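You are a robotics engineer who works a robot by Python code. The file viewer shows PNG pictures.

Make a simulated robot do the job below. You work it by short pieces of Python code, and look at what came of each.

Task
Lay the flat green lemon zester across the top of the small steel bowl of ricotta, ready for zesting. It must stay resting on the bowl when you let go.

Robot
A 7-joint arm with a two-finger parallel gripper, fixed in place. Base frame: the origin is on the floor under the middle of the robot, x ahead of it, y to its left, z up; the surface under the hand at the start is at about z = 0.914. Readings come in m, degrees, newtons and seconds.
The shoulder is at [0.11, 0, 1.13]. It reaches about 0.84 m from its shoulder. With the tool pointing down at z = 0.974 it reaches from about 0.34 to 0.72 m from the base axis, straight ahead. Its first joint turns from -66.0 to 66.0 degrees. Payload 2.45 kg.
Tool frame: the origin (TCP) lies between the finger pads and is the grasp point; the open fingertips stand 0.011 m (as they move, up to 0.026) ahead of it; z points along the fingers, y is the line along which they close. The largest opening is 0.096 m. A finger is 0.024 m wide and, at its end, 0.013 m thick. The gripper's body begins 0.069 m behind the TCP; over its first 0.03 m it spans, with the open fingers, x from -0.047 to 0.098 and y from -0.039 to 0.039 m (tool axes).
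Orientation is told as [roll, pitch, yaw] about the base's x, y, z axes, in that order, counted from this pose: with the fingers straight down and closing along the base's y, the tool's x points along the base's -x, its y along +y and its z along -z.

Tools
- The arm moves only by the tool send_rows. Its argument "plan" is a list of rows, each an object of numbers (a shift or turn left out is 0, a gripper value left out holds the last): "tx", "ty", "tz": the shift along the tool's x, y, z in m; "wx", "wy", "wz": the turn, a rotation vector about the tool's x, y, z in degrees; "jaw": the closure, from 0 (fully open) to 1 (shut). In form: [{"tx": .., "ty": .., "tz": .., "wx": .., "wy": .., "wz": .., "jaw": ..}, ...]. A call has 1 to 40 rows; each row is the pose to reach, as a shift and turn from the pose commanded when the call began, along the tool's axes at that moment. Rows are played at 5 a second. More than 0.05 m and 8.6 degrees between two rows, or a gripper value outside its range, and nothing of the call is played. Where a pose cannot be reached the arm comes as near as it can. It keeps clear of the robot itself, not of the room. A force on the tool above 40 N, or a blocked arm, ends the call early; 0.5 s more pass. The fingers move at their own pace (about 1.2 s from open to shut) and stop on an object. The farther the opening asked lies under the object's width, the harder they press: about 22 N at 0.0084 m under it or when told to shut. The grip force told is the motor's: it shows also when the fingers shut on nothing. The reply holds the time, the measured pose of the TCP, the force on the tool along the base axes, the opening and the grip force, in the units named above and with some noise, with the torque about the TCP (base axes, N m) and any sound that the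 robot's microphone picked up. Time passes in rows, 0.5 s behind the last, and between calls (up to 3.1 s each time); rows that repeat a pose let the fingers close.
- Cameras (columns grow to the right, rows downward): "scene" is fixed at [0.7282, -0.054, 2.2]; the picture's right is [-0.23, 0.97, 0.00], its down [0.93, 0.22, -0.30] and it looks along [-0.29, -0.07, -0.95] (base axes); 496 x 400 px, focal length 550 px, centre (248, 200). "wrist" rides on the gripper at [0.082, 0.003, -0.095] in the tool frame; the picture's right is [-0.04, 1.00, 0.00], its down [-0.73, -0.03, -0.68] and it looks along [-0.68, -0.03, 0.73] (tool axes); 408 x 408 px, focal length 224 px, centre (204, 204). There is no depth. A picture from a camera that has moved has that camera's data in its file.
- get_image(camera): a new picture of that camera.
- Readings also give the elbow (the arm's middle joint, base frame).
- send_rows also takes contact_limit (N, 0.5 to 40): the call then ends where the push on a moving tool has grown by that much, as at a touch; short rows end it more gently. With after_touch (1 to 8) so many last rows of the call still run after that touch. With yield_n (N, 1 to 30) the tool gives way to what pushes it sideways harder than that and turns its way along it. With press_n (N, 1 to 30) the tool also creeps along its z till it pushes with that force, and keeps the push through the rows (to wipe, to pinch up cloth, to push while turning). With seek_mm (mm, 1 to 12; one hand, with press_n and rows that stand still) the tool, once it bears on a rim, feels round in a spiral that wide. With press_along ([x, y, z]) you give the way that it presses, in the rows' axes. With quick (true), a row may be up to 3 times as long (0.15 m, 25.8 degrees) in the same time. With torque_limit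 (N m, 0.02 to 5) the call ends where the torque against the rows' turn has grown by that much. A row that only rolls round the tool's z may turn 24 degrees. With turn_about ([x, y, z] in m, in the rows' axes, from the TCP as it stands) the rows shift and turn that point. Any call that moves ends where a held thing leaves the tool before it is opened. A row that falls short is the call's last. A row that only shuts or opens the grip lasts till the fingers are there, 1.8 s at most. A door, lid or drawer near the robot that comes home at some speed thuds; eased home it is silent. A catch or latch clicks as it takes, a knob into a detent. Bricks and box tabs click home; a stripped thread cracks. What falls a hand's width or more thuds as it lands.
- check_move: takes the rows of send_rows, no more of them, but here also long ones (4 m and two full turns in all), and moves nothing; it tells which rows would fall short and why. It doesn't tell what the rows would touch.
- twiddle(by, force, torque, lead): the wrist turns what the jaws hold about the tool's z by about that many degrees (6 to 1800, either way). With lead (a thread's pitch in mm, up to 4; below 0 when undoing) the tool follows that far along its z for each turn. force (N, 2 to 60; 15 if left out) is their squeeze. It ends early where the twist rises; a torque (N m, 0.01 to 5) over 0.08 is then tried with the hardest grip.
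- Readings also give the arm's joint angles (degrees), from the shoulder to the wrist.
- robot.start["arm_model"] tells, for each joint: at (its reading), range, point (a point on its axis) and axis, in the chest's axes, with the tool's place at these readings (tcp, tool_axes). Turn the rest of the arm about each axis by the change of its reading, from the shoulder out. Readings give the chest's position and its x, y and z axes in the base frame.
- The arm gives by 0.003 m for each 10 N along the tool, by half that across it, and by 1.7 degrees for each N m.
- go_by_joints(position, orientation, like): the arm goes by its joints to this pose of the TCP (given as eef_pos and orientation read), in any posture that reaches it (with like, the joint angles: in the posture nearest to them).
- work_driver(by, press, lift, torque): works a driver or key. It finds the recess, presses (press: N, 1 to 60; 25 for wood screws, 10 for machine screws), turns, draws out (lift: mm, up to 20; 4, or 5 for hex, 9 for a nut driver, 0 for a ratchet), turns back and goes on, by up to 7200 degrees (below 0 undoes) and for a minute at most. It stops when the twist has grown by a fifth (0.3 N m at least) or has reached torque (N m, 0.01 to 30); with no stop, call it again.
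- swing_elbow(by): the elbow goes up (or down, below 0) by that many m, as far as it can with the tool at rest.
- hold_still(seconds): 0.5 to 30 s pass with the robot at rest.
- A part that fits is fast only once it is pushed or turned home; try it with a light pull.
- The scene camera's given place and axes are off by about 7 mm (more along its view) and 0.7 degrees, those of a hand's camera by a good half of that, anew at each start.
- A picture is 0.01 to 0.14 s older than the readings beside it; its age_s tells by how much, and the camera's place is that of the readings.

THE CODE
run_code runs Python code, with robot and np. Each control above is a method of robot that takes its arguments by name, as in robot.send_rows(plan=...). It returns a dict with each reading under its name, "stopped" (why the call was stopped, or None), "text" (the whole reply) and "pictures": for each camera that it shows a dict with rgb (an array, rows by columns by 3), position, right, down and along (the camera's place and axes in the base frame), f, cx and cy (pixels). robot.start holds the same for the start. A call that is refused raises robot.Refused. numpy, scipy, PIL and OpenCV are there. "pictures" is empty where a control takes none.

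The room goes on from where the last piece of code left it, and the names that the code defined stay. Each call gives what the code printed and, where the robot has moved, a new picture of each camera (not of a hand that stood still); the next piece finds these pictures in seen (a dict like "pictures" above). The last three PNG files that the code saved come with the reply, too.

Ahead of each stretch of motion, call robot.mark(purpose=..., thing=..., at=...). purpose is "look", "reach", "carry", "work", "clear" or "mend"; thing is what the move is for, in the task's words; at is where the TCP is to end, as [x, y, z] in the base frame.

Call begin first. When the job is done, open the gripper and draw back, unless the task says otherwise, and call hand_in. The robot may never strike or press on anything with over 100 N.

Request:
begin()

```text
The code runs in /workdir/runs/start0.
t: 0.0
eef_pos: [0.4555, -0.1454, 1.155]
orientation: [0.0, 0.0, 0.1]
contact_force: [0.0, 1.2, 0.3]
torque: [-0.01, -0.04, -0.01]
opening: 0.096
grasp_force: 0.0
joint angles: [22.1, 10.1, -0.9, 98.9, 0.2, 71.0, -23.0]
elbow: [0.1861, -0.0299, 1.4418]
chest position: [0.1101, 0.0003, 1.1307]
chest axes: [[1.0, -0.0002, 0.0], [0.0002, 1.0, 0.0], [0.0, 0.0, 1.0]]
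at 0 s; pictures: scene, wrist
```

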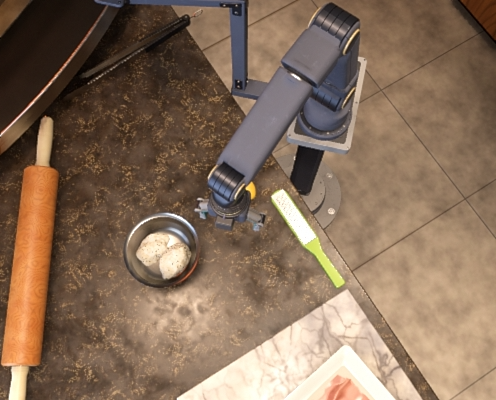

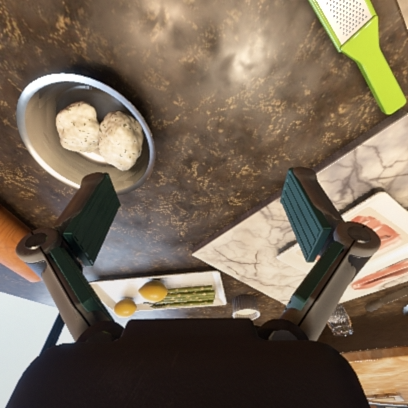

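```python
import numpy as np, cv2
from PIL import Image
S=robot.start
print(S.keys())
for k,v in S['pictures'].items():
    print(k,{a:b for a,b in v.items() if a!='rgb'})
print(S['arm_model'])
sc=S['pictures']['scene']; wr=S['pictures']['wrist']
def crop(p,box,s,name):
    im=Image.fromarray(np.array(p['rgb']).astype(np.uint8)).crop(box)
    im=im.resize((im.width*s,im.height*s),Image.BICUBIC); im.save(name)
crop(sc,(250,170,370,310),8,'a.png')
crop(sc,(110,200,220,300),8,'b.png')
crop(wr,(0,0,408,408),3,'c.png')
```

```text
dict_keys(['stopped', 'text', 't', 'eef_pos', 'orientation', 'contact_force', 'torque', 'opening', 'grasp_force', 'joint angles', 'elbow', 'chest position', 'chest axes', 'pictures', 'arm_model'])
scene {'position': array([ 0.7282, -0.054 ,  2.2   ]), 'right': array([-0.2301,  0.9732,  0.    ]), 'down': array([ 0.9287,  0.2196, -0.2987]), 'along': array([-0.2907, -0.0687, -0.9543]), 'f': 549.5, 'cx': 248.0, 'cy': 200.0, 'age_s': 0.127}
wrist {'position': array([ 0.3714, -0.1429,  1.2499]), 'right': array([ 4.050e-02,  9.992e-01, -8.000e-04]), 'down': array([ 0.7342, -0.0292,  0.6784]), 'along': array([ 0.6777, -0.0281, -0.7348]), 'f': 223.6, 'cx': 204.0, 'cy': 204.0, 'age_s': 0.124}
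{'at': [22.14, 10.12, -0.86, 98.9, 0.16, 70.99, -23.02], 'range': [[-64.0, 64.0], [-84.0, 118.0], [-147.0, 147.0], [2.0, 147.0], [-164.0, 164.0], [-115.0, 115.0], [-172.0, 172.0]], 'point': [[0.0, 0.0, -0.116], [0.0, 0.0, 0.0], [0.0157, -0.0064, 0.0952], [0.0776, -0.032, 0.3125], [0.1688, -0.0707, 0.3078], [0.3449, -0.1456, 0.2418], [0.3449, -0.1456, 0.1768]], 'axis': [[0.0, 0.0, -1.0], [0.3768, 0.9263, 0.0], [0.1627, -0.0662, 0.9845], [0.3905, 0.9206, -0.0026], [0.87, -0.37, -0.3258], [0.3913, 0.9202, 0.0], [0.0, 0.0, -1.0]], 'slides': [False, False, False, False, False, False, False], 'tcp': [0.3449, -0.1456, 0.0252], 'tool_axes': [[-1.0, 0.0003, 0.0], [0.0003, 1.0, 0.0], [0.0, 0.0, -1.0]]}
at 0 s; pictures: a.png, b.png, c.png
```

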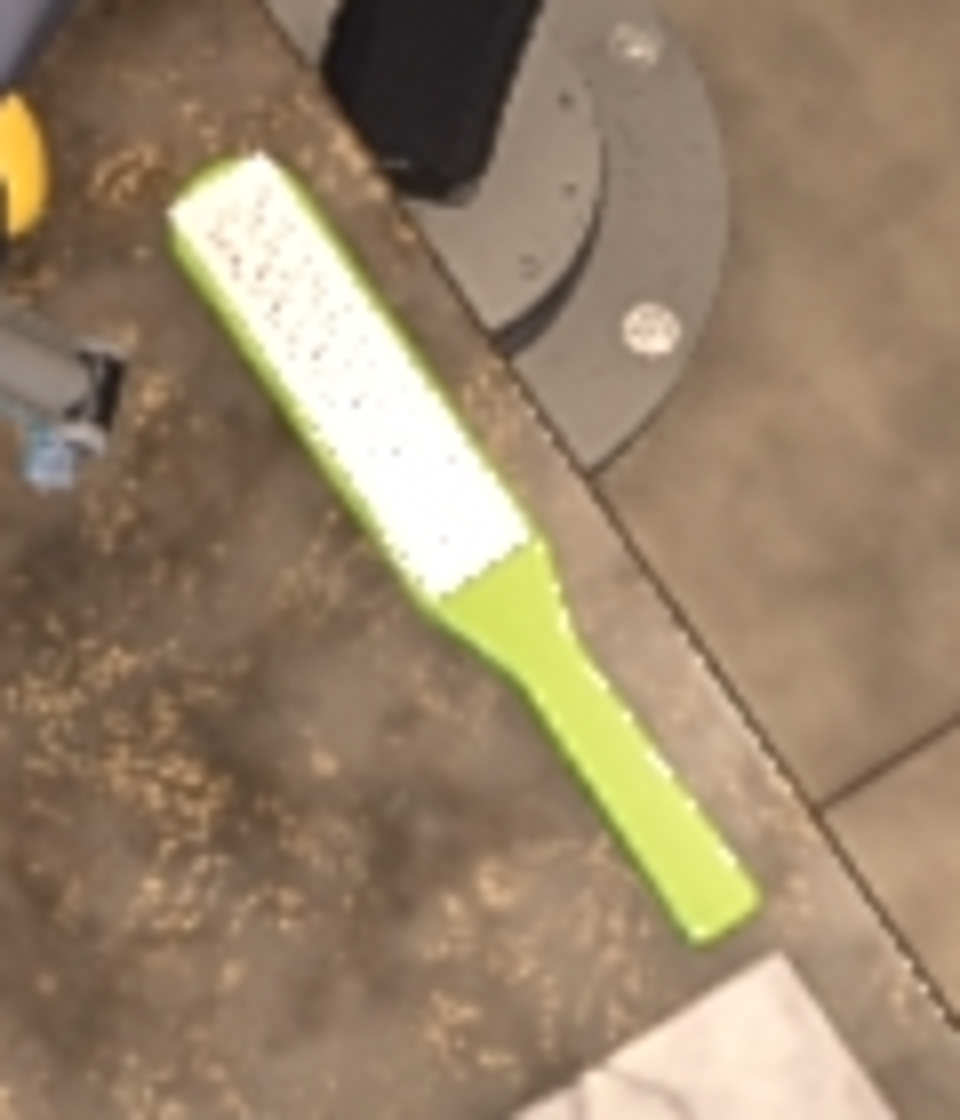

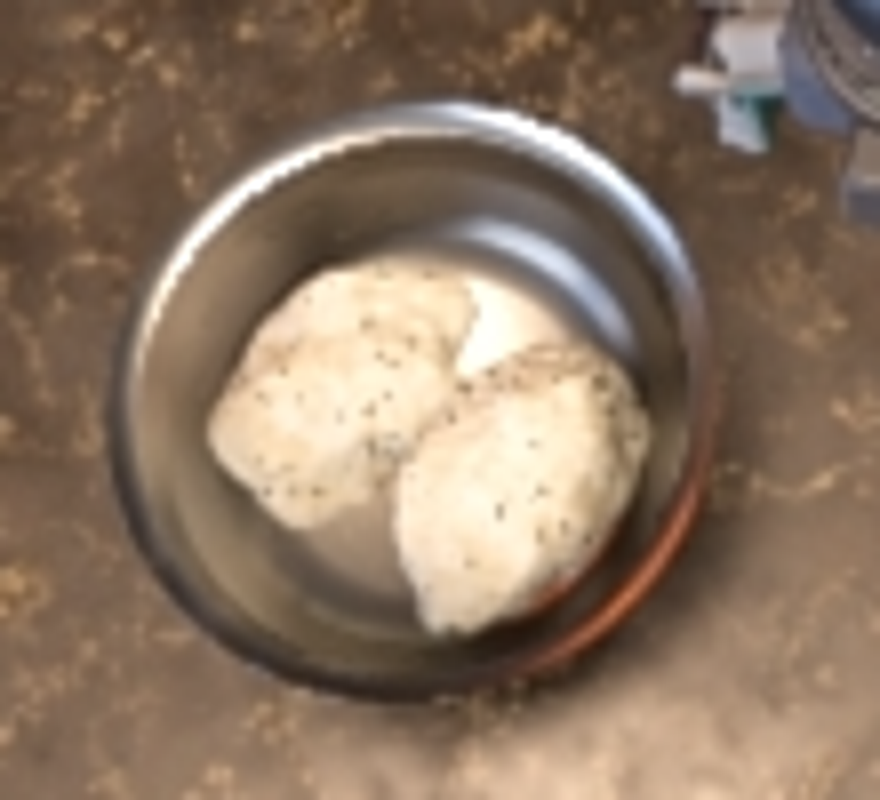

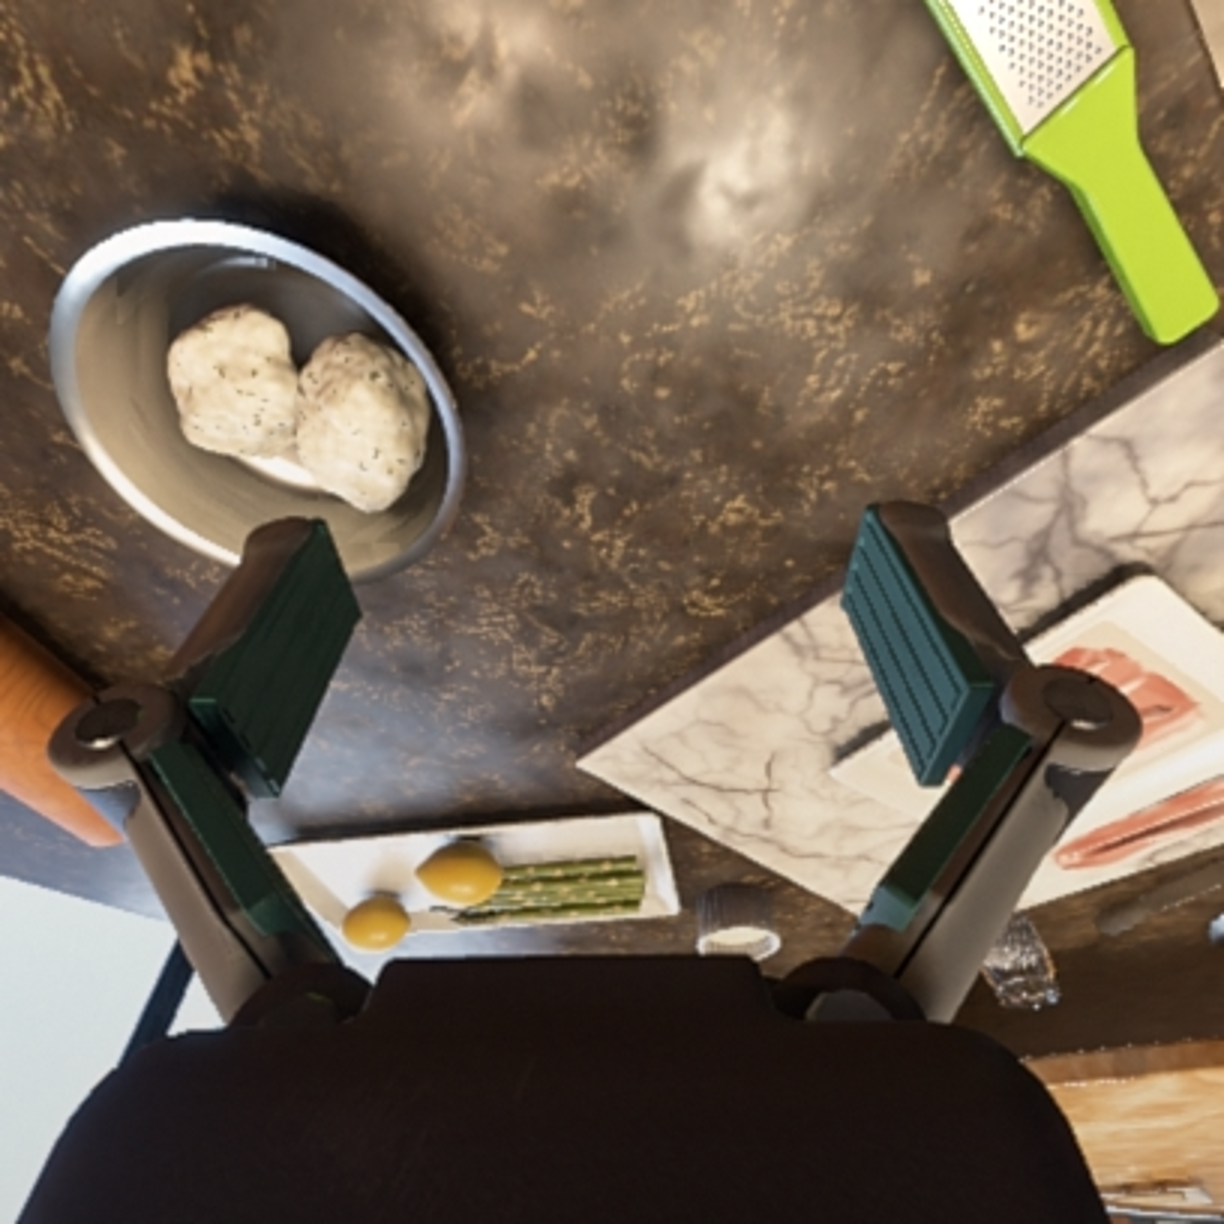

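```python
def ray(p,u,v):
    d=np.array(p['along'])+np.array(p['right'])*(u-p['cx'])/p['f']+np.array(p['down'])*(v-p['cy'])/p['f']
    return np.array(p['position']),d/np.linalg.norm(d)
def onz(p,u,v,z):
    o,d=ray(p,u,v); return o+d*(z-o[2])/d[2]
def proj(p,X):
    X=np.atleast_2d(X)-np.array(p['position']); z=X@np.array(p['along'])
    return np.stack([p['cx']+p['f']*(X@np.array(p['right']))/z,p['cy']+p['f']*(X@np.array(p['down']))/z],1)
def tri(*obs):
    A=np.zeros((3,3));b=np.zeros(3);R=[ray(*o) for o in obs]
    for o,d in R:
        M=np.eye(3)-np.outer(d,d);A+=M;b+=M@o
    X=np.linalg.solve(A,b)
    return X,[np.linalg.norm(np.cross(X-o,d)) for o,d in R]
np.set_printoptions(precision=4,suppress=True)
A=lambda x,y:(sc,250+x/8,170+y/8)
B=lambda x,y:(sc,110+x/8,200+y/8)
C=lambda x,y:(wr,x/3,y/3)
print('plate corner L',tri(A(438,598),C(1025,135)))
print('plate corner R',tri(A(530,540),C(1119,47)))
print('handle end L',tri(A(698,946),C(1163,345)))
print('handle end R',tri(A(762,905),C(1221,305)))
print('board corner',tri((sc,177,398),C(578,765)))
for n,q in dict(tipL=A(168,212),tipR=A(262,152),pl=A(438,598),pr=A(530,540),hl=A(698,946),hr=A(762,905),nl=A(525,685),nr=A(578,645)).items():
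    print(n,onz(*q,0.925))
for n,q in dict(pl=C(1025,135),pr=C(1119,47),hl=C(1163,345),hr=C(1221,305)).items():
    print(n,onz(*q,0.925))
rimS=[B(*q) for q in [(108,420),(135,305),(200,205),(310,128),(440,100),(560,125),(660,205),(712,330),(715,450),(680,555),(600,645),(500,690),(400,700),(280,675),(180,605),(125,520)]]
rimW=[C(*q) for q in [(50,340),(65,280),(120,232),(190,219),(270,232),(350,272),(420,340),(458,410),(466,470),(450,525),(405,568),(215,561),(150,520),(95,462),(60,400)]]
from scipy.optimize import least_squares
def fitc(obs,z):
    P=np.array([onz(*o,z)[:2] for o in obs])
    r=least_squares(lambda c:np.linalg.norm(P-c[:2],axis=1)-c[2],[*P.mean(0),.08])
    return r.x,np.std(r.fun)
for z in (.95,.96,.97,.98,.99,1.0):
    print(z,fitc(rimS,z),fitc(rimW,z))
print('lemon',onz(sc,250,190,.94))
```

```text
plate corner L (array([0.4189, 0.0113, 0.9384]), [np.float64(0.001816215378702264), np.float64(0.0018162153787022162)])
plate corner R (array([0.3948, 0.0343, 0.9388]), [np.float64(0.002564878290387843), np.float64(0.002564878290387754)])
handle end L (array([0.5018, 0.1039, 0.9395]), [np.float64(0.00177371339530316), np.float64(0.0017737133953030643)])
handle end R (array([0.4854, 0.12  , 0.9395]), [np.float64(0.002451214814851045), np.float64(0.0024512148148511143)])
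board corner (array([ 0.8153, -0.1891,  0.9446]), [np.float64(0.0012277222480578547), np.float64(0.0012277222480578539)])
tipL [ 0.3182 -0.0933  0.925 ]
tipR [ 0.2928 -0.0695  0.925 ]
pl [0.417  0.0107 0.925 ]
pr [0.3935 0.0339 0.925 ]
hl [0.5006 0.1046 0.925 ]
hr [0.4846 0.1205 0.925 ]
nl [0.4368 0.0409 0.925 ]
nr [0.4214 0.0538 0.925 ]
pl [0.4196 0.0193 0.925 ]
pr [0.3938 0.044  0.925 ]
hl [0.5067 0.117  0.925 ]
hr [0.489  0.1343 0.925 ]
0.95 (array([ 0.5104, -0.3097,  0.0889]), np.float64(0.0010487956959644407)) (array([ 0.5253, -0.3169,  0.0952]), np.float64(0.0005073272665394031))
0.96 (array([ 0.5122, -0.3076,  0.0882]), np.float64(0.0010404053303967199)) (array([ 0.5202, -0.3111,  0.092 ]), np.float64(0.0004904107188055236))
0.97 (array([ 0.5139, -0.3056,  0.0875]), np.float64(0.0010320149648290115)) (array([ 0.5151, -0.3053,  0.0888]), np.float64(0.0004734941710716272))
0.98 (array([ 0.5157, -0.3035,  0.0868]), np.float64(0.0010236245992612898)) (array([ 0.5099, -0.2995,  0.0857]), np.float64(0.00045657762333772736))
0.99 (array([ 0.5174, -0.3015,  0.0861]), np.float64(0.0010152342336935867)) (array([ 0.5048, -0.2937,  0.0825]), np.float64(0.00043966107560384186))
1.0 (array([ 0.5192, -0.2995,  0.0854]), np.float64(0.0010068438681258632)) (array([ 0.4997, -0.2879,  0.0793]), np.float64(0.00042274452786995854))
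lemon [ 0.3186 -0.1458  0.94  ]
at 0 s; pictures: none, as the robot has not moved
```

```python
from scipy.spatial.transform import Rotation as Rot, Slerp
R0=np.diag([-1.,1,-1])
def Rof(rpy): return Rot.from_euler('xyz',rpy,degrees=True).as_matrix()@R0
cmd=dict(p=np.array(S['eef_pos'],float),R=Rof(S['orientation']),jaw=0.)
def rows_for(poses):
    out=[]
    for p,R,j in poses:
        t=cmd['R'].T@(np.array(p)-cmd['p']); w=Rot.from_matrix(cmd['R'].T@R).as_rotvec(degrees=True)
        r=dict(zip(('tx','ty','tz','wx','wy','wz'),map(float,[*t,*w])))
        if j is not None: r['jaw']=float(j)
        out.append(r)
    return out
def ease(n):
    t=np.arange(1,n+1)/n; return 0.5-0.5*np.cos(np.pi*t)
def line(p,rpy,n,jaw=None):
    sl=Slerp([0,1],Rot.from_matrix([cmd['R'],Rof(rpy)]))
    return [(cmd['p']+(np.array(p)-cmd['p'])*s,sl(min(s,1)).as_matrix(),None if jaw is None else cmd['jaw']+(jaw-cmd['jaw'])*s) for s in ease(n)]
def play(poses,**kw):
    r=robot.send_rows(plan=rows_for(poses),**kw)
    if r['stopped']:
        cmd['p']=np.array(r['eef_pos'],float); cmd['R']=Rof(r['orientation'])
    else:
        cmd['p']=np.array(poses[-1][0],float); cmd['R']=poses[-1][1]
    if poses[-1][2] is not None: cmd['jaw']=poses[-1][2]
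    print(r['text']); return r
tgt=[0.412,0.028,1.01]
P=line(tgt,[0,0,46],11,jaw=0.25)
c=robot.check_move(plan=rows_for(P)); print(c['text'])
```

```text
every row is in reach
at 0 s; pictures: scene, wrist
```

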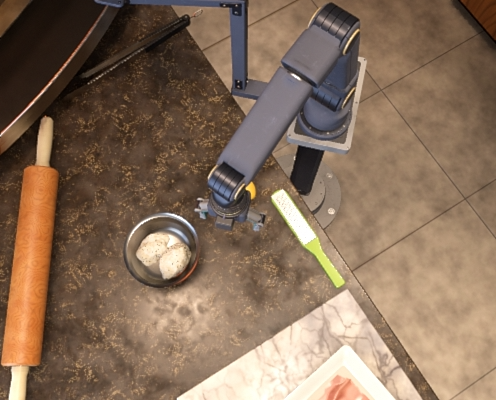

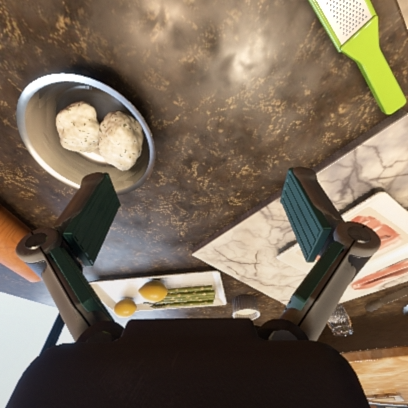

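```python
tgt=[0.412,0.028,1.0]
P=line(tgt,[0,0,46],11,jaw=0.25)
robot.mark(purpose="reach",thing="flat green lemon zester",at=tgt)
r1=play(P)
print(r1['pictures'].keys())
```

```text
t: 2.6
eef_pos: [0.4131, 0.0275, 1.0006]
orientation: [-0.3, 0.1, 46.1]
contact_force: [-0.2, 0.2, 0.0]
torque: [0.01, 0.0, -0.02]
opening: 0.0727
grasp_force: 0.1
joint angles: [6.5, 13.7, 13.2, 129.5, -5.5, 37.3, -35.3]
elbow: [0.2128, -0.0051, 1.4361]
joints allow a turn about the tool's z of: [250.0, -190.0]
chest position: [0.1101, 0.0003, 1.1307]
chest axes: [[1.0, 0.0, 0.0], [0.0, 1.0, 0.0], [0.0, 0.0, 1.0]]
dict_keys([])
at 3 s; pictures: scene, wrist
```

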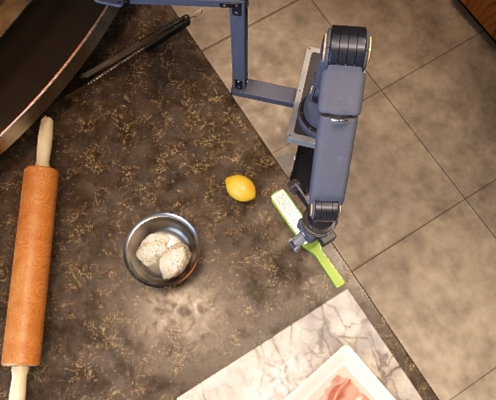

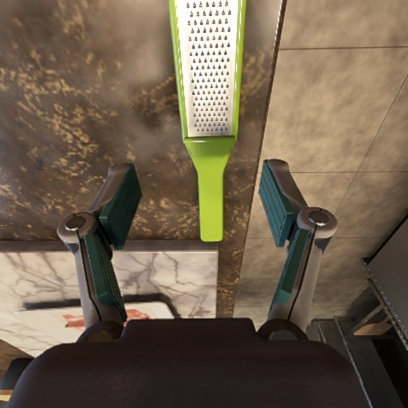

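```python
w1=seen['wrist']; s1=seen['scene']
print({a:b for a,b in w1.items() if a!='rgb'})
crop(w1,(150,0,270,130),8,'a.png')
crop(w1,(150,120,270,260),8,'b.png')
crop(wr,(298,0,408,125),8,'c.png')
```

```text
{'position': array([ 0.3517, -0.029 ,  1.0959]), 'right': array([-0.692 ,  0.7219, -0.0033]), 'down': array([0.5293, 0.5107, 0.6776]), 'along': array([ 0.4908,  0.4671, -0.7354]), 'f': 223.6, 'cx': 204.0, 'cy': 204.0, 'age_s': 0.124}
at 3 s; pictures: a.png, b.png, c.png
```

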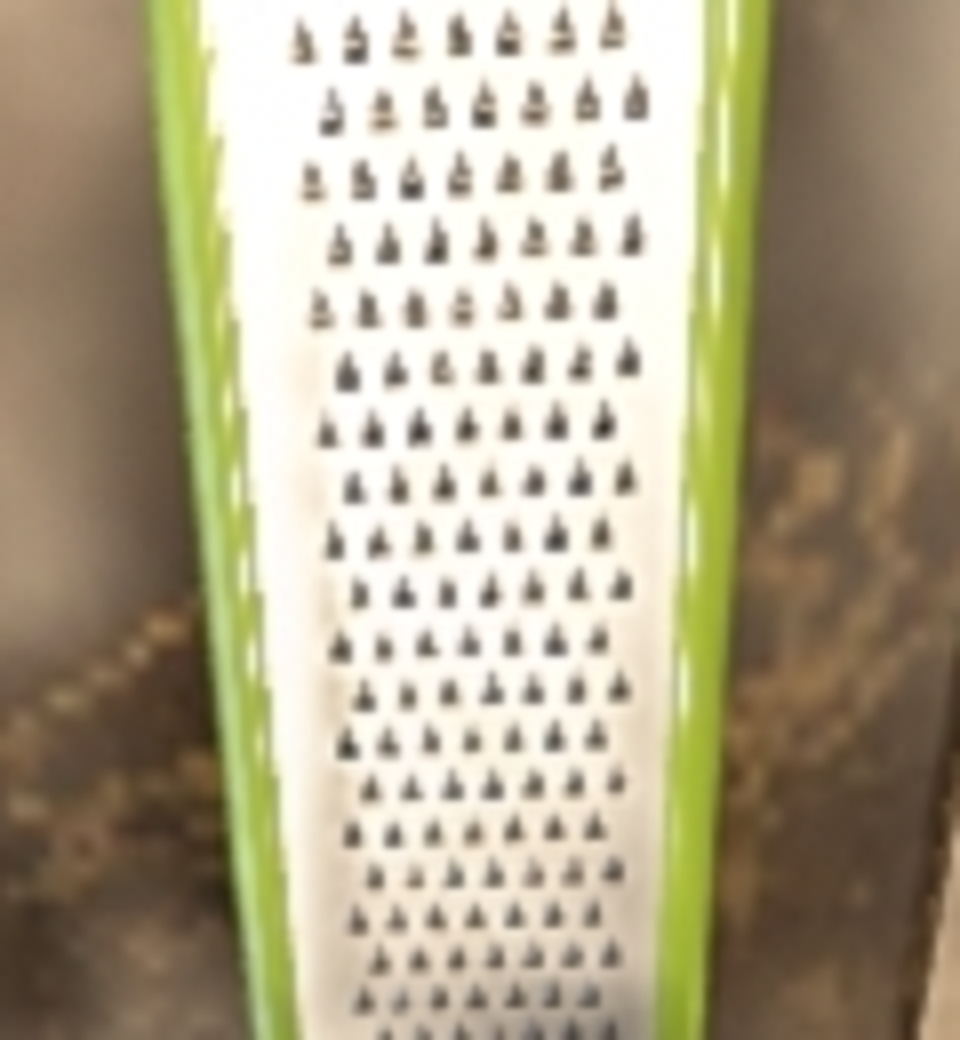

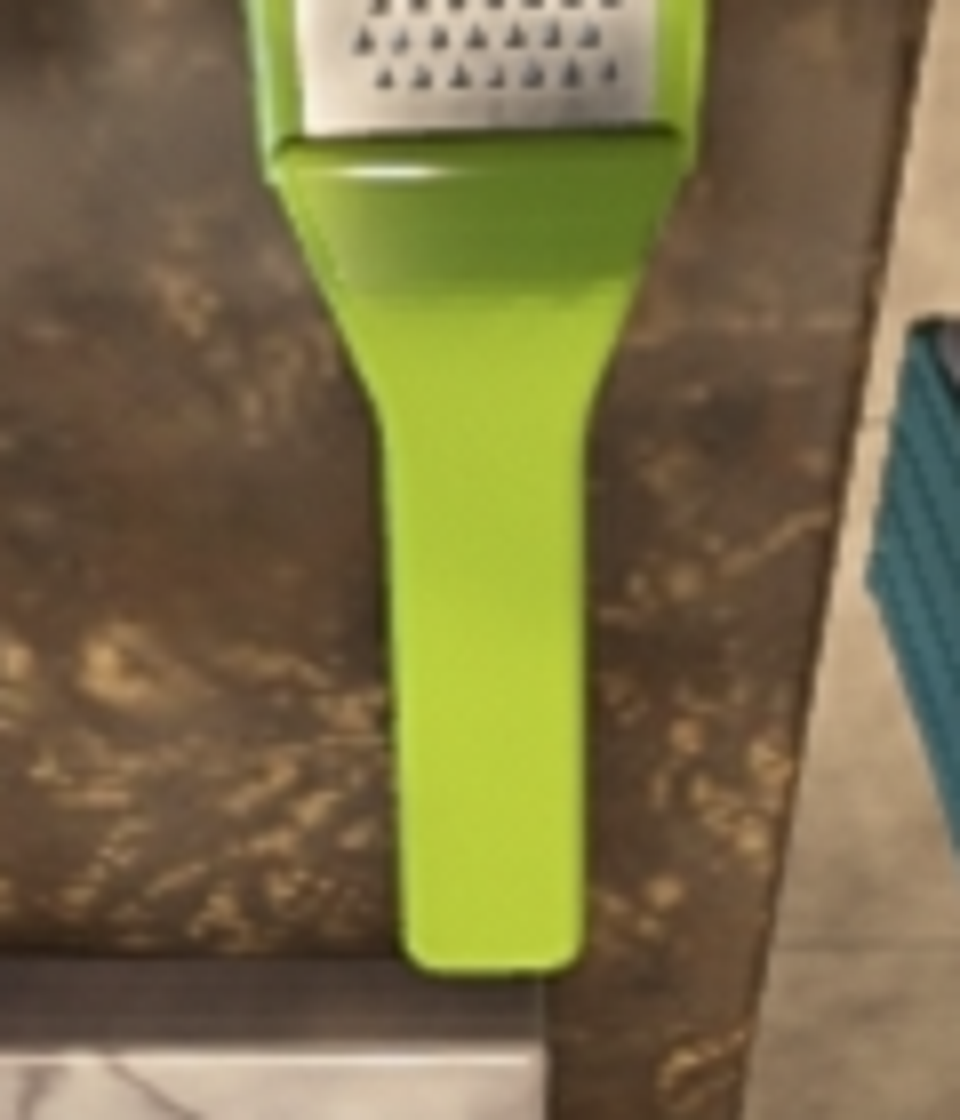

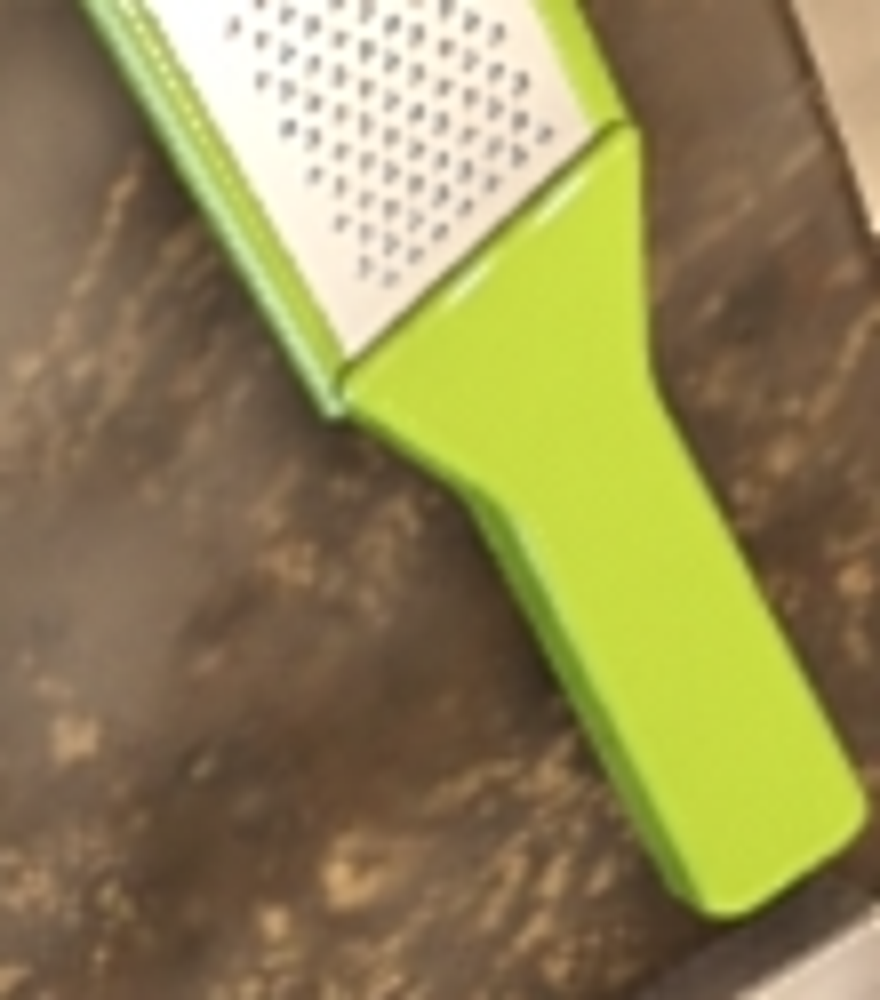

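```python
Wa=lambda x,y:(w1,150+x/8,y/8)
Wb=lambda x,y:(w1,150+x/8,120+y/8)
Wc=lambda x,y:(wr,298+x/8,y/8)
pairs=dict(toothL=(Wb(386,78),Wc(390,278)),toothR=(Wb(611,73),Wc(545,133)),plL=(Wb(308,135),Wc(346,362)),plR=(Wb(655,122),Wc(594,130)),
 hL=(Wb(412,966),Wc(716,916)),hR=(Wb(576,963),Wc(868,822)),nL=(Wb(385,420),Wc(505,500)),nR=(Wb(588,415),Wc(655,385)),
 t1=(Wb(110,670),Wc(355,878)),t2=(Wb(195,290),Wc(293,558)))
for k,v in pairs.items(): print(k,*tri(*v))
# rectify counter views
def rect(p,z,x0=.3,x1=.65,y0=-.25,y1=.15,res=.0005):
    xs=np.arange(x0,x1,res);ys=np.arange(y0,y1,res)
    X,Y=np.meshgrid(xs,ys,indexing='ij')
    uv=proj(p,np.stack([X.ravel(),Y.ravel(),np.full(X.size,z)],1)).reshape(*X.shape,2).astype(np.float32)-.5
    return cv2.remap(np.array(p['rgb']).astype(np.uint8),uv[...,0],uv[...,1],cv2.INTER_CUBIC)
ra,rb,rc=rect(wr,.914),rect(w1,.914),rect(s1,.914)
Image.fromarray(ra).save('a.png');Image.fromarray(rb).save('b.png');Image.fromarray(rc).save('c.png')
```

```text
toothL [0.4094 0.0193 0.9294] [np.float64(5.1385357181091456e-05), np.float64(5.138535718112553e-05)]
toothR [0.3941 0.035  0.9283] [np.float64(0.00013540643444555112), np.float64(0.00013540643444551672)]
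plL [0.4197 0.0181 0.9272] [np.float64(0.00036025983152016656), np.float64(0.00036025983152015973)]
plR [0.3941 0.0413 0.9292] [np.float64(0.0003580016085898198), np.float64(0.0003580016085898093)]
hL [0.5017 0.1092 0.9355] [np.float64(0.0009960482277738688), np.float64(0.0009960482277736975)]
hR [0.4877 0.129  0.9325] [np.float64(0.0007193481291222211), np.float64(0.0007193481291222273)]
nL [0.4369 0.0449 0.9334] [np.float64(0.0003380020969856183), np.float64(0.00033800209698567373)]
nR [0.424  0.0645 0.9267] [np.float64(0.0006684567740716737), np.float64(0.0006684567740717131)]
t1 [0.4981 0.0512 0.9208] [np.float64(7.24778175568269e-05), np.float64(7.247781755685955e-05)]
t2 [0.4475 0.0245 0.9163] [np.float64(6.537351487739693e-05), np.float64(6.53735148774877e-05)]
at 3 s; pictures: a.png, b.png, c.png
```

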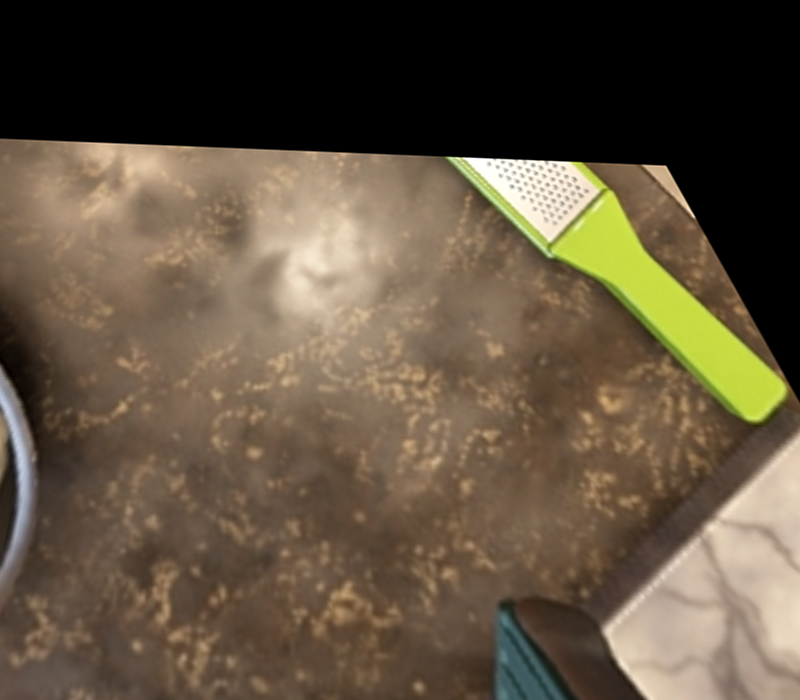

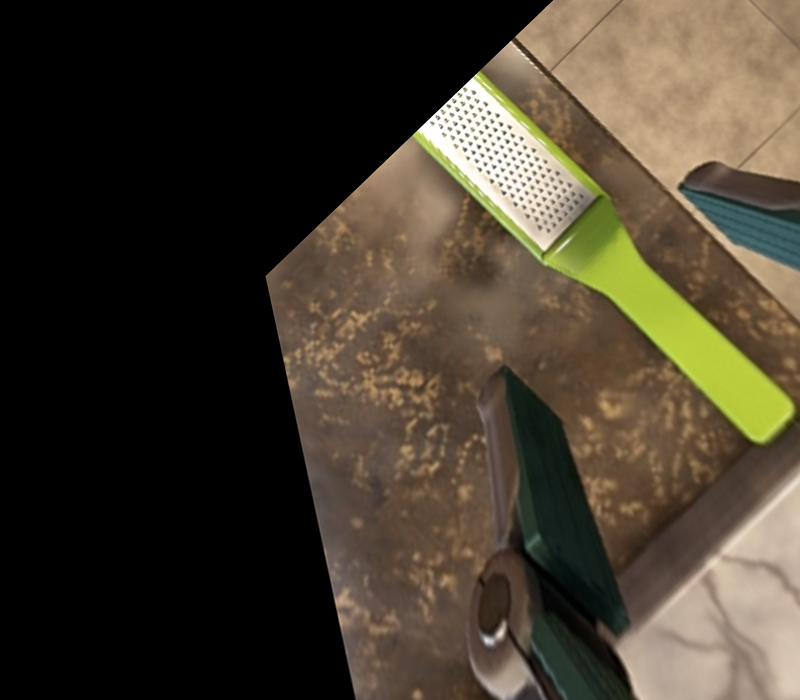

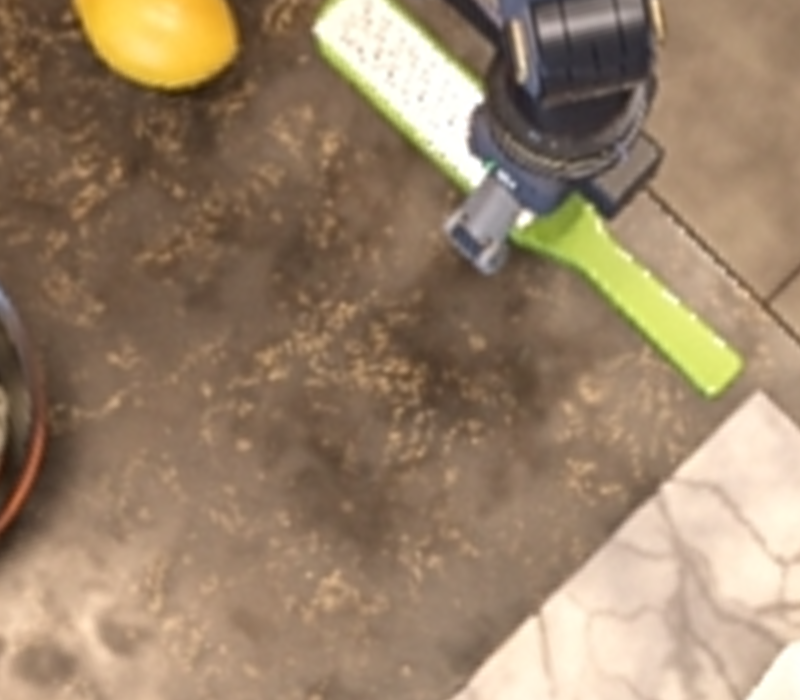

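```python
def hp(im):
    f=im.astype(np.float32); g=np.log(f[...,0]+10)
    return cv2.GaussianBlur(g,(0,0),1.5)-cv2.GaussianBlur(g,(0,0),8)
def matches(p,q,box,res=.001,h=20,sr=16,step=22,th=.68):
    a=rect(p,.914,*box,res);b=rect(q,.914,*box,res);ha,hb=hp(a),hp(b)
    def bad(im):
        f=im.astype(int); return (f.sum(2)<25)|(f[...,1]>f[...,0]+4)|(f.min(2)>170)|(f[...,2]>f[...,0]+12)
    ba,bb=bad(a),bad(b);out=[]
    for i in range(h+sr,a.shape[0]-h-sr,step):
        for j in range(h+sr,a.shape[1]-h-sr,step):
            if ba[i-h:i+h+1,j-h:j+h+1].any() or bb[i-h-4:i+h+5,j-h-4:j+h+5].any(): continue
            m=cv2.matchTemplate(hb[i-h-sr:i+h+sr+1,j-h-sr:j+h+sr+1],ha[i-h:i+h+1,j-h:j+h+1],cv2.TM_CCOEFF_NORMED)
            k,l=np.unravel_index(m.argmax(),m.shape)
            if m[k,l]<th or min(k,l)==0 or max(k,l)==2*sr: continue
            dk=.5*(m[k-1,l]-m[k+1,l])/(m[k-1,l]-2*m[k,l]+m[k+1,l]);dl=.5*(m[k,l-1]-m[k,l+1])/(m[k,l-1]-2*m[k,l]+m[k,l+1])
            X=np.array([box[0]+i*res,box[2]+j*res,.914]);Y=X+np.array([k+dk-sr,l+dl-sr,0])*res
            out.append((proj(p,X)[0],proj(q,Y)[0],X,Y))
    return out
box=(.25,.75,-.5,.2)
pics=dict(w0=wr,w1=w1,s=s1)
M={k:matches(pics[k[0]],pics[k[1]],box) for k in [('w0','w1'),('w0','s'),('w1','s')]}
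for k,v in M.items(): print(k,len(v),np.median([m[3]-m[2] for m in v],0))
def adj(p,e):
    Rc=np.stack([p['right'],p['down'],p['along']],1); R2=Rc@Rot.from_rotvec(np.radians(e[3:6])).as_matrix()
    q=dict(p);q['position']=np.array(p['position'])+Rc@e[:3];q['right'],q['down'],q['along']=R2.T;return q
def resid(x):
    P={k:adj(v,x[6:12] if k=='s' else x[:6]) for k,v in pics.items()};r=[]
    for (a,b),v in M.items():
        for m in v: r+=list((onz(P[a],*m[0],x[12])-onz(P[b],*m[1],x[12]))[:2]/.0012)
    return np.r_[r,x[:3]/.003,x[3:6]/.35,x[6:9]/np.array([.006,.006,.012]),x[9:12]/.6,(x[12]-.914)/.002]
sol=least_squares(resid,np.r_[np.zeros(12),.914],loss='soft_l1',x_scale=[.003]*3+[.3]*3+[.006]*3+[.6]*3+[.002])
print(sol.x,np.median(np.abs(sol.fun)))
ew,es=sol.x[:6],sol.x[6:12]
fx=lambda o:(adj(o[0],es if o[0]['f']>400 else ew),o[1],o[2])
for k,v in pairs.items(): print(k,*tri(*map(fx,v)))
for z in (.96,.965,.97,.975,.98):
    print(z,fitc(list(map(fx,rimS)),z),fitc(list(map(fx,rimW)),z))
crop(w1,(80,140,320,270),5,'a.png')
```

```text
('w0', 'w1') 15 [ 0.0026 -0.0012  0.    ]
('w0', 's') 71 [-0.0044 -0.0057  0.    ]
('w1', 's') 19 [-0.0061 -0.0063  0.    ]
[ 0.0018 -0.002   0.0024  0.13   -0.0049 -0.0729  0.001  -0.0004 -0.016
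 -0.0438  0.2943  0.3988  0.9149] 0.12561554822162516
toothL [0.4086 0.0209 0.9253] [np.float64(0.0003187826040679496), np.float64(0.00031878260406803196)]
toothR [0.3933 0.0368 0.924 ] [np.float64(0.00024211772104451825), np.float64(0.00024211772104455552)]
plL [0.4189 0.0197 0.9231] [np.float64(2.5374769676668884e-06), np.float64(2.5374769677203027e-06)]
plR [0.3934 0.0433 0.9246] [np.float64(8.902561641311597e-06), np.float64(8.90256164134356e-06)]
hL [0.5015 0.1116 0.9307] [np.float64(0.000860378087071673), np.float64(0.0008603780870717085)]
hR [0.4875 0.1317 0.9274] [np.float64(0.0006037859807881298), np.float64(0.0006037859807880823)]
nL [0.4363 0.0469 0.9288] [np.float64(0.0006314026252980001), np.float64(0.0006314026252979957)]
nR [0.4235 0.0668 0.9216] [np.float64(0.0009572283724449604), np.float64(0.0009572283724450315)]
t1 [0.4976 0.053  0.9165] [np.float64(0.00031524867072626025), np.float64(0.0003152486707262649)]
t2 [0.4468 0.0261 0.9121] [np.float64(0.00026237570344484363), np.float64(0.0002623757034448275)]
0.96 (array([ 0.5117, -0.3031,  0.0892]), np.float64(0.001054090737555746)) (array([ 0.5182, -0.3075,  0.0909]), np.float64(0.00044224307531747924))
0.965 (array([ 0.5126, -0.3021,  0.0889]), np.float64(0.0010498926219333798)) (array([ 0.5156, -0.3046,  0.0893]), np.float64(0.00043453194084518045))
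0.97 (array([ 0.5135, -0.3011,  0.0885]), np.float64(0.0010456945063110105)) (array([ 0.5131, -0.3017,  0.0878]), np.float64(0.0004268208063729172))
0.975 (array([ 0.5143, -0.3001,  0.0882]), np.float64(0.0010414963906886275)) (array([ 0.5105, -0.2988,  0.0862]), np.float64(0.00041910967190064214))
0.98 (array([ 0.5152, -0.2991,  0.0878]), np.float64(0.0010372982750662492)) (array([ 0.508 , -0.2958,  0.0846]), np.float64(0.00041139853742837334))
at 3 s; pictures: a.png
```

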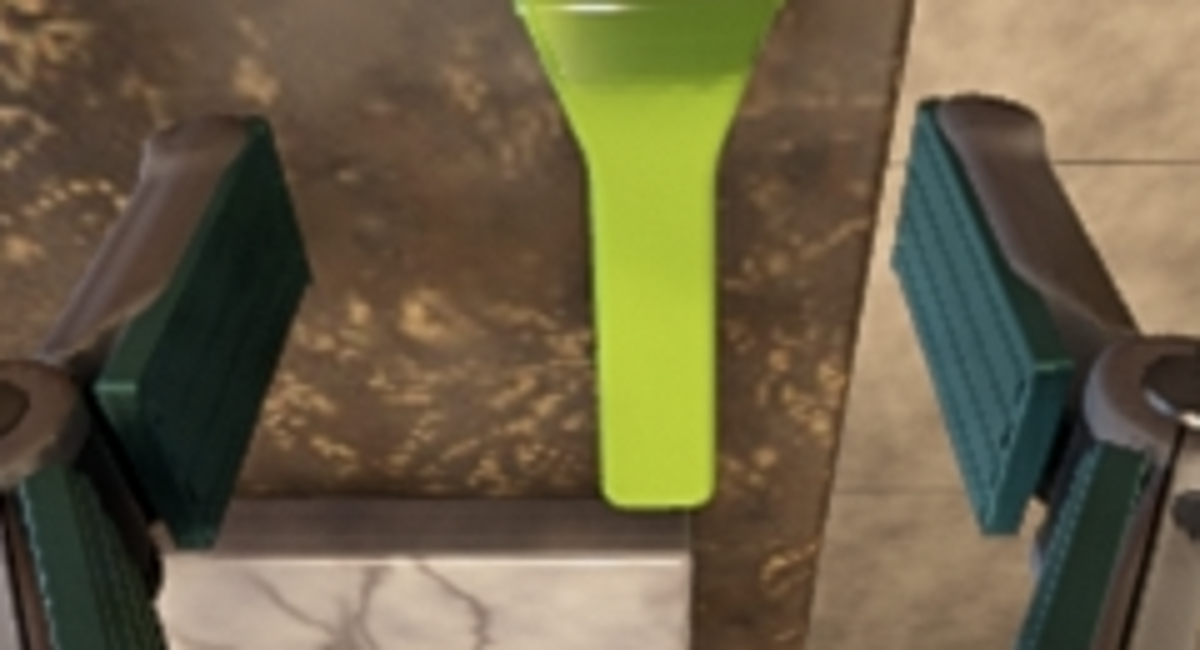

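```python
Rt=Rof(r1['orientation']);pt=np.array(r1['eef_pos'])
for cam in (w1,adj(w1,ew)):
  for (x,y,tx) in [(267,118,.012),(314,278,-.012),(917,103,.012),(891,265,-.012)]:
    o,d=ray(cam,80+x/5,140+y/5);o=Rt.T@(o-pt);d=Rt.T@d
    print(o+d*(tx-o[0])/d[0], o+d*((-1 if x<600 else 1)*.03635-o[1])/d[1])
def mid(a,b,z):
    p,q=onz(*fx(a),z),onz(*fx(b),z);return (p+q)/2,np.linalg.norm(p-q)
L=dict(top=mid(Wa(148,20),Wa(776,4),.921),sh=mid(Wb(264,175),Wb(697,162),.921),neck=mid(Wb(383,430),Wb(591,424),.927),m=mid(Wb(393,700),Wb(589,695),.927),end=mid(Wb(402,945),Wb(586,940),.927),
  tip=mid(A(168,212),A(262,152),.923),pl_s=mid(A(438,598),A(530,540),.924),end_s=mid(A(698,946),A(762,905),.927))
for k,v in L.items(): print(k,v, np.linalg.norm((v[0]-L['tip'][0])[:2]))
d=L['end'][0]-L['top'][0];print(np.degrees(np.arctan2(d[1],d[0])))
# lower edge of the handle's side in the first wrist picture
ax=d/np.linalg.norm(d[:2]);ax[2]=0;nrm=np.array([-ax[1],ax[0],0])
def onside(o_,off):
    o,dd=ray(*fx(o_));t=(off-(o-L['neck'][0])@nrm)/(dd@nrm);X=o+dd*t;return (X-L['tip'][0])@ax,X[2]
for q in [(468,500),(560,680),(672,890),(590,675),(700,895)]: print(q,onside(Wc(*q),-.011 if q[1]<600 else -.012 if q[1]<800 else -.0135))
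for q in [(80,0),(200,208),(322,415)]: print(q,onside(Wc(*q),-.021))
# ricotta
print(tri(fx(B(385,355)),fx(C(258,381))),tri(fx(B(500,510)),fx(C(360,466))))
```

```text
[ 0.012  -0.0405  0.0198] [ 0.0185 -0.0364  0.0093]
[-0.012  -0.0399  0.0183] [-0.0043 -0.0364  0.0091]
[0.012  0.0367 0.018 ] [0.0127 0.0363 0.0169]
[-0.012   0.0365  0.0172] [-0.0117  0.0363  0.0168]
[ 0.012  -0.0387  0.0231] [ 0.0157 -0.0364  0.0171]
[-0.012  -0.0381  0.0216] [-0.0082 -0.0364  0.0171]
[0.012  0.0385 0.0214] [0.0167 0.0364 0.0139]
[-0.012   0.0383  0.0206] [-0.0062  0.0364  0.0138]
top (array([ 0.3504, -0.0259,  0.921 ]), np.float64(0.04469007945831234)) 0.06598104739303967
sh (array([0.4102, 0.0356, 0.921 ]), np.float64(0.04482932401437287)) 0.1517178900653864
neck (array([0.4297, 0.0559, 0.927 ]), np.float64(0.023227502022540515)) 0.1798436701879565
m (array([0.4587, 0.0857, 0.927 ]), np.float64(0.02496152312812203)) 0.2213997582338393
end (array([0.4931, 0.1208, 0.927 ]), np.float64(0.026853587812132994)) 0.2705834512807464
tip (array([ 0.3037, -0.0725,  0.923 ]), np.float64(0.03529734508594471)) 0.0
pl_s (array([0.4058, 0.0318, 0.924 ]), np.float64(0.033469620268891144)) 0.14593453941436058
end_s (array([0.4956, 0.122 , 0.927 ]), np.float64(0.022784855577262713)) 0.2732388006430306
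45.799844890502634
(468, 500) (np.float64(0.1822639372473603), np.float64(0.9148907421860104))
(560, 680) (np.float64(0.2202328558117378), np.float64(0.9148864799600828))
(672, 890) (np.float64(0.2691590945993222), np.float64(0.9178097655574066))
(590, 675) (np.float64(0.21367941739673235), np.float64(0.9289205952285946))
(700, 895) (np.float64(0.26403975921825973), np.float64(0.9295393824313605))
(80, 0) (np.float64(0.08315804073772197), np.float64(0.9155108084795437))
(200, 208) (np.float64(0.11665860461352945), np.float64(0.9142973408024194))
(322, 415) (np.float64(0.15439438941535394), np.float64(0.9141144827944809))
(array([ 0.4991, -0.3183,  0.937 ]), [np.float64(0.002729759124500499), np.float64(0.0027297591245004716)]) (array([ 0.5376, -0.2724,  0.9544]), [np.float64(0.00023009290660019774), np.float64(0.00023009290660023495)])
at 3 s; pictures: none, as the robot has not moved
```

```python
g=np.array([0.4405,0.0676,0.943])
n=7;p0=cmd['p'].copy();e=ease(n)
exy=np.r_[ease(5),1,1]
P=[(np.r_[p0[:2]+(g-p0)[:2]*a,p0[2]+(g[2]-p0[2])*b],Rof([0,0,45.8]),0.25+0.2*b) for a,b in zip(exy,e)]
robot.mark(purpose="reach",thing="flat green lemon zester",at=g.tolist())
r2=play(P)
```

```text
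t: 4.4
eef_pos: [0.4405, 0.0671, 0.9421]
orientation: [-0.1, -0.1, 45.8]
contact_force: [0.1, -0.4, 0.0]
torque: [-0.02, -0.01, -0.01]
opening: 0.0532
grasp_force: 0.1
joint angles: [-1.9, 26.9, 11.3, 124.7, -10.4, 29.2, -24.5]
elbow: [0.2798, 0.01, 1.4073]
joints allow a turn about the tool's z of: [260.0, -200.0]
chest position: [0.1101, 0.0003, 1.1307]
chest axes: [[1.0, 0.0, 0.0], [0.0, 1.0, 0.0], [0.0, 0.0, 1.0]]
at 4 s; pictures: scene, wrist
```

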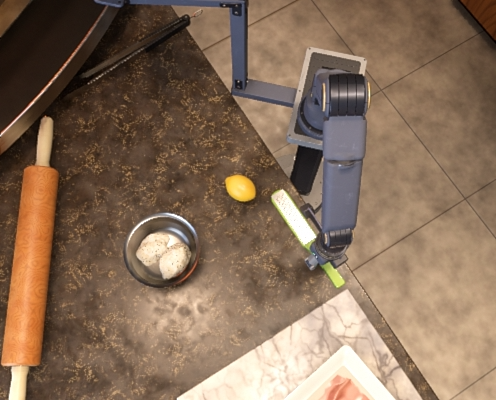

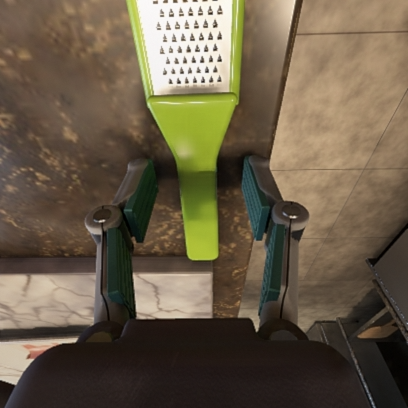

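```python
w2=seen['wrist']
robot.mark(purpose="reach",thing="flat green lemon zester",at=g.tolist())
r3=play([(cmd['p'],cmd['R'],0.88)])
```

```text
t: 5.5
eef_pos: [0.4406, 0.067, 0.9421]
orientation: [-0.1, -0.1, 45.8]
contact_force: [0.5, 0.3, 1.0]
mean force: [-0.1, 0.25, -0.07]
torque: [0.01, -0.03, -0.01]
opening: 0.0242
grasp_force: 21.6
joint angles: [-1.9, 26.9, 11.3, 124.6, -10.5, 29.2, -24.5]
elbow: [0.2798, 0.01, 1.4073]
joints allow a turn about the tool's z of: [260.0, -200.0]
chest position: [0.1101, 0.0003, 1.1307]
chest axes: [[1.0, 0.0, 0.0], [0.0, 1.0, 0.0], [0.0, 0.0, 1.0]]
at 6 s; pictures: scene, wrist
```

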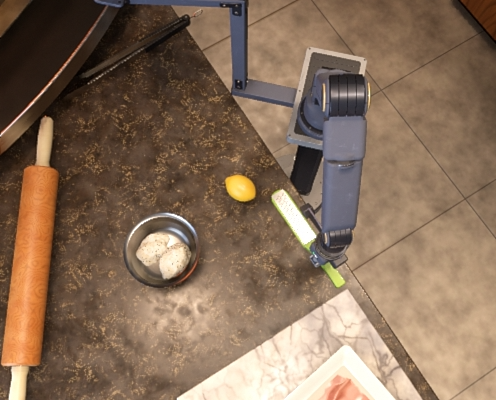

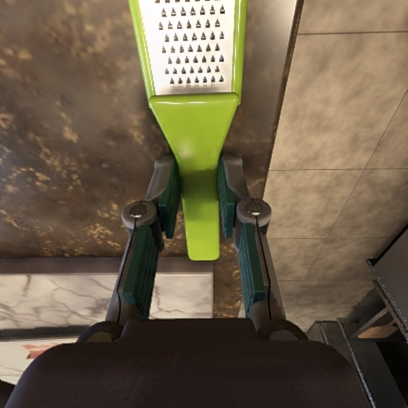

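```python
w3=seen['wrist']
bc=np.array([0.5135,-0.3015]);u=np.array([np.cos(np.radians(45.8)),np.sin(np.radians(45.8))])
place=np.r_[bc+0.071*u,0.999]
robot.mark(purpose="carry",thing="flat green lemon zester",at=place.tolist())
def bez(pts,n):
    out=[]
    for s in ease(n):
        Q=[np.array(p,float) for p in pts]
        while len(Q)>1: Q=[a+(b-a)*s for a,b in zip(Q,Q[1:])]
        out.append(Q[0])
    return out
P=[(p,cmd['R'],None) for p in bez([g,g+[0,0,.07],g+[.008,-.02,.095]],6)]
r4=play(P)
```

```text
t: 7.1
eef_pos: [0.4474, 0.0459, 1.0378]
orientation: [0.0, -0.3, 45.6]
contact_force: [0.1, 0.5, -0.3]
torque: [0.01, -0.03, 0.04]
opening: 0.0242
grasp_force: 21.9
joint angles: [4.5, 14.1, 14.0, 119.0, -4.5, 47.2, -33.5]
elbow: [0.2136, -0.0025, 1.437]
joints allow a turn about the tool's z of: [220.0, -190.0]
chest position: [0.1101, 0.0003, 1.1307]
chest axes: [[1.0, 0.0, 0.0], [0.0, 1.0, 0.0], [0.0, 0.0, 1.0]]
at 7 s; pictures: scene, wrist
```

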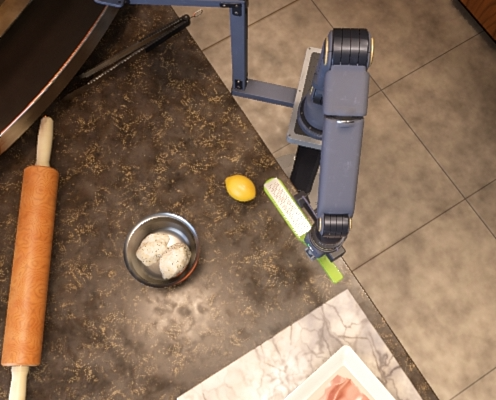

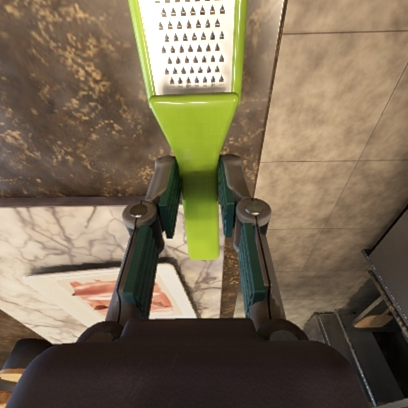

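```python
p0=cmd['p'].copy();over=np.r_[place[:2],1.02]
P=[(p,cmd['R'],None) for p in bez([p0,p0+[.03,-.08,.025],over+[-.008,.02,.045],over],14)]
print(robot.check_move(plan=rows_for(P+[(place,cmd['R'],None)]))['text'])
robot.mark(purpose="carry",thing="flat green lemon zester",at=place.tolist())
r5=play(P)
```

```text
every row is in reach
t: 10.1
eef_pos: [0.5626, -0.2519, 1.0195]
orientation: [0.0, 0.0, 45.7]
contact_force: [-0.7, 0.5, -0.8]
torque: [0.02, 0.0, -0.01]
opening: 0.0242
grasp_force: 21.5
joint angles: [32.1, 42.9, 5.0, 74.3, -3.9, 62.8, -72.3]
elbow: [0.3153, -0.1237, 1.3473]
joints allow a turn about the tool's z of: [280.0, -120.0]
chest position: [0.1101, 0.0003, 1.1307]
chest axes: [[1.0, 0.0, 0.0], [0.0, 1.0, 0.0], [0.0, 0.0, 1.0]]
at 10 s; pictures: scene, wrist
```

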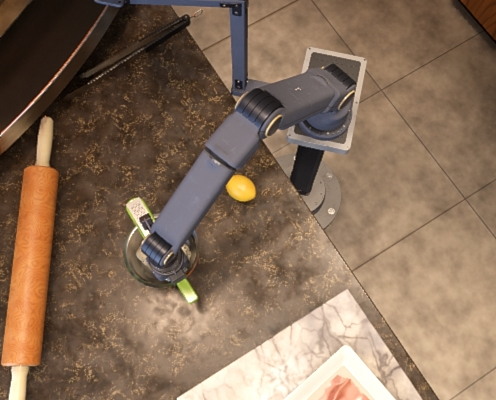

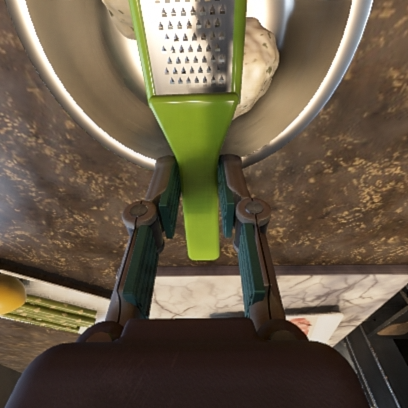

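```python
w5=seen['wrist'];s5=seen['scene']
def overlay(p,e,box,s,name,curves):
    im=np.array(Image.fromarray(np.array(p['rgb']).astype(np.uint8)).crop(box).resize(((box[2]-box[0])*s,(box[3]-box[1])*s),Image.BICUBIC))
    for X in curves:
        for q in proj(adj(p,e),X): cv2.circle(im,(int((q[0]-box[0])*s),int((q[1]-box[1])*s)),2,(255,0,0),-1)
    Image.fromarray(im).save(name)
th=np.linspace(0,2*np.pi,90);circ=np.stack([bc[0]+.088*np.cos(th),bc[1]+.088*np.sin(th),0*th+.969],1)
cl=np.array([np.r_[bc+u*t,1.003] for t in np.linspace(-.125,.15,23)])
overlay(w5,ew,(0,0,408,280),3,'a.png',[circ,cl])
overlay(s5,es,(100,180,230,320),7,'b.png',[circ,cl])
Image.fromarray(np.hstack([np.array(w['rgb'])[0:280,120:280] for w in (w3,w5)]).astype(np.uint8)).resize((1280,1120),Image.BICUBIC).save('c.png')
```

```text
at 10 s; pictures: a.png, b.png, c.png
```

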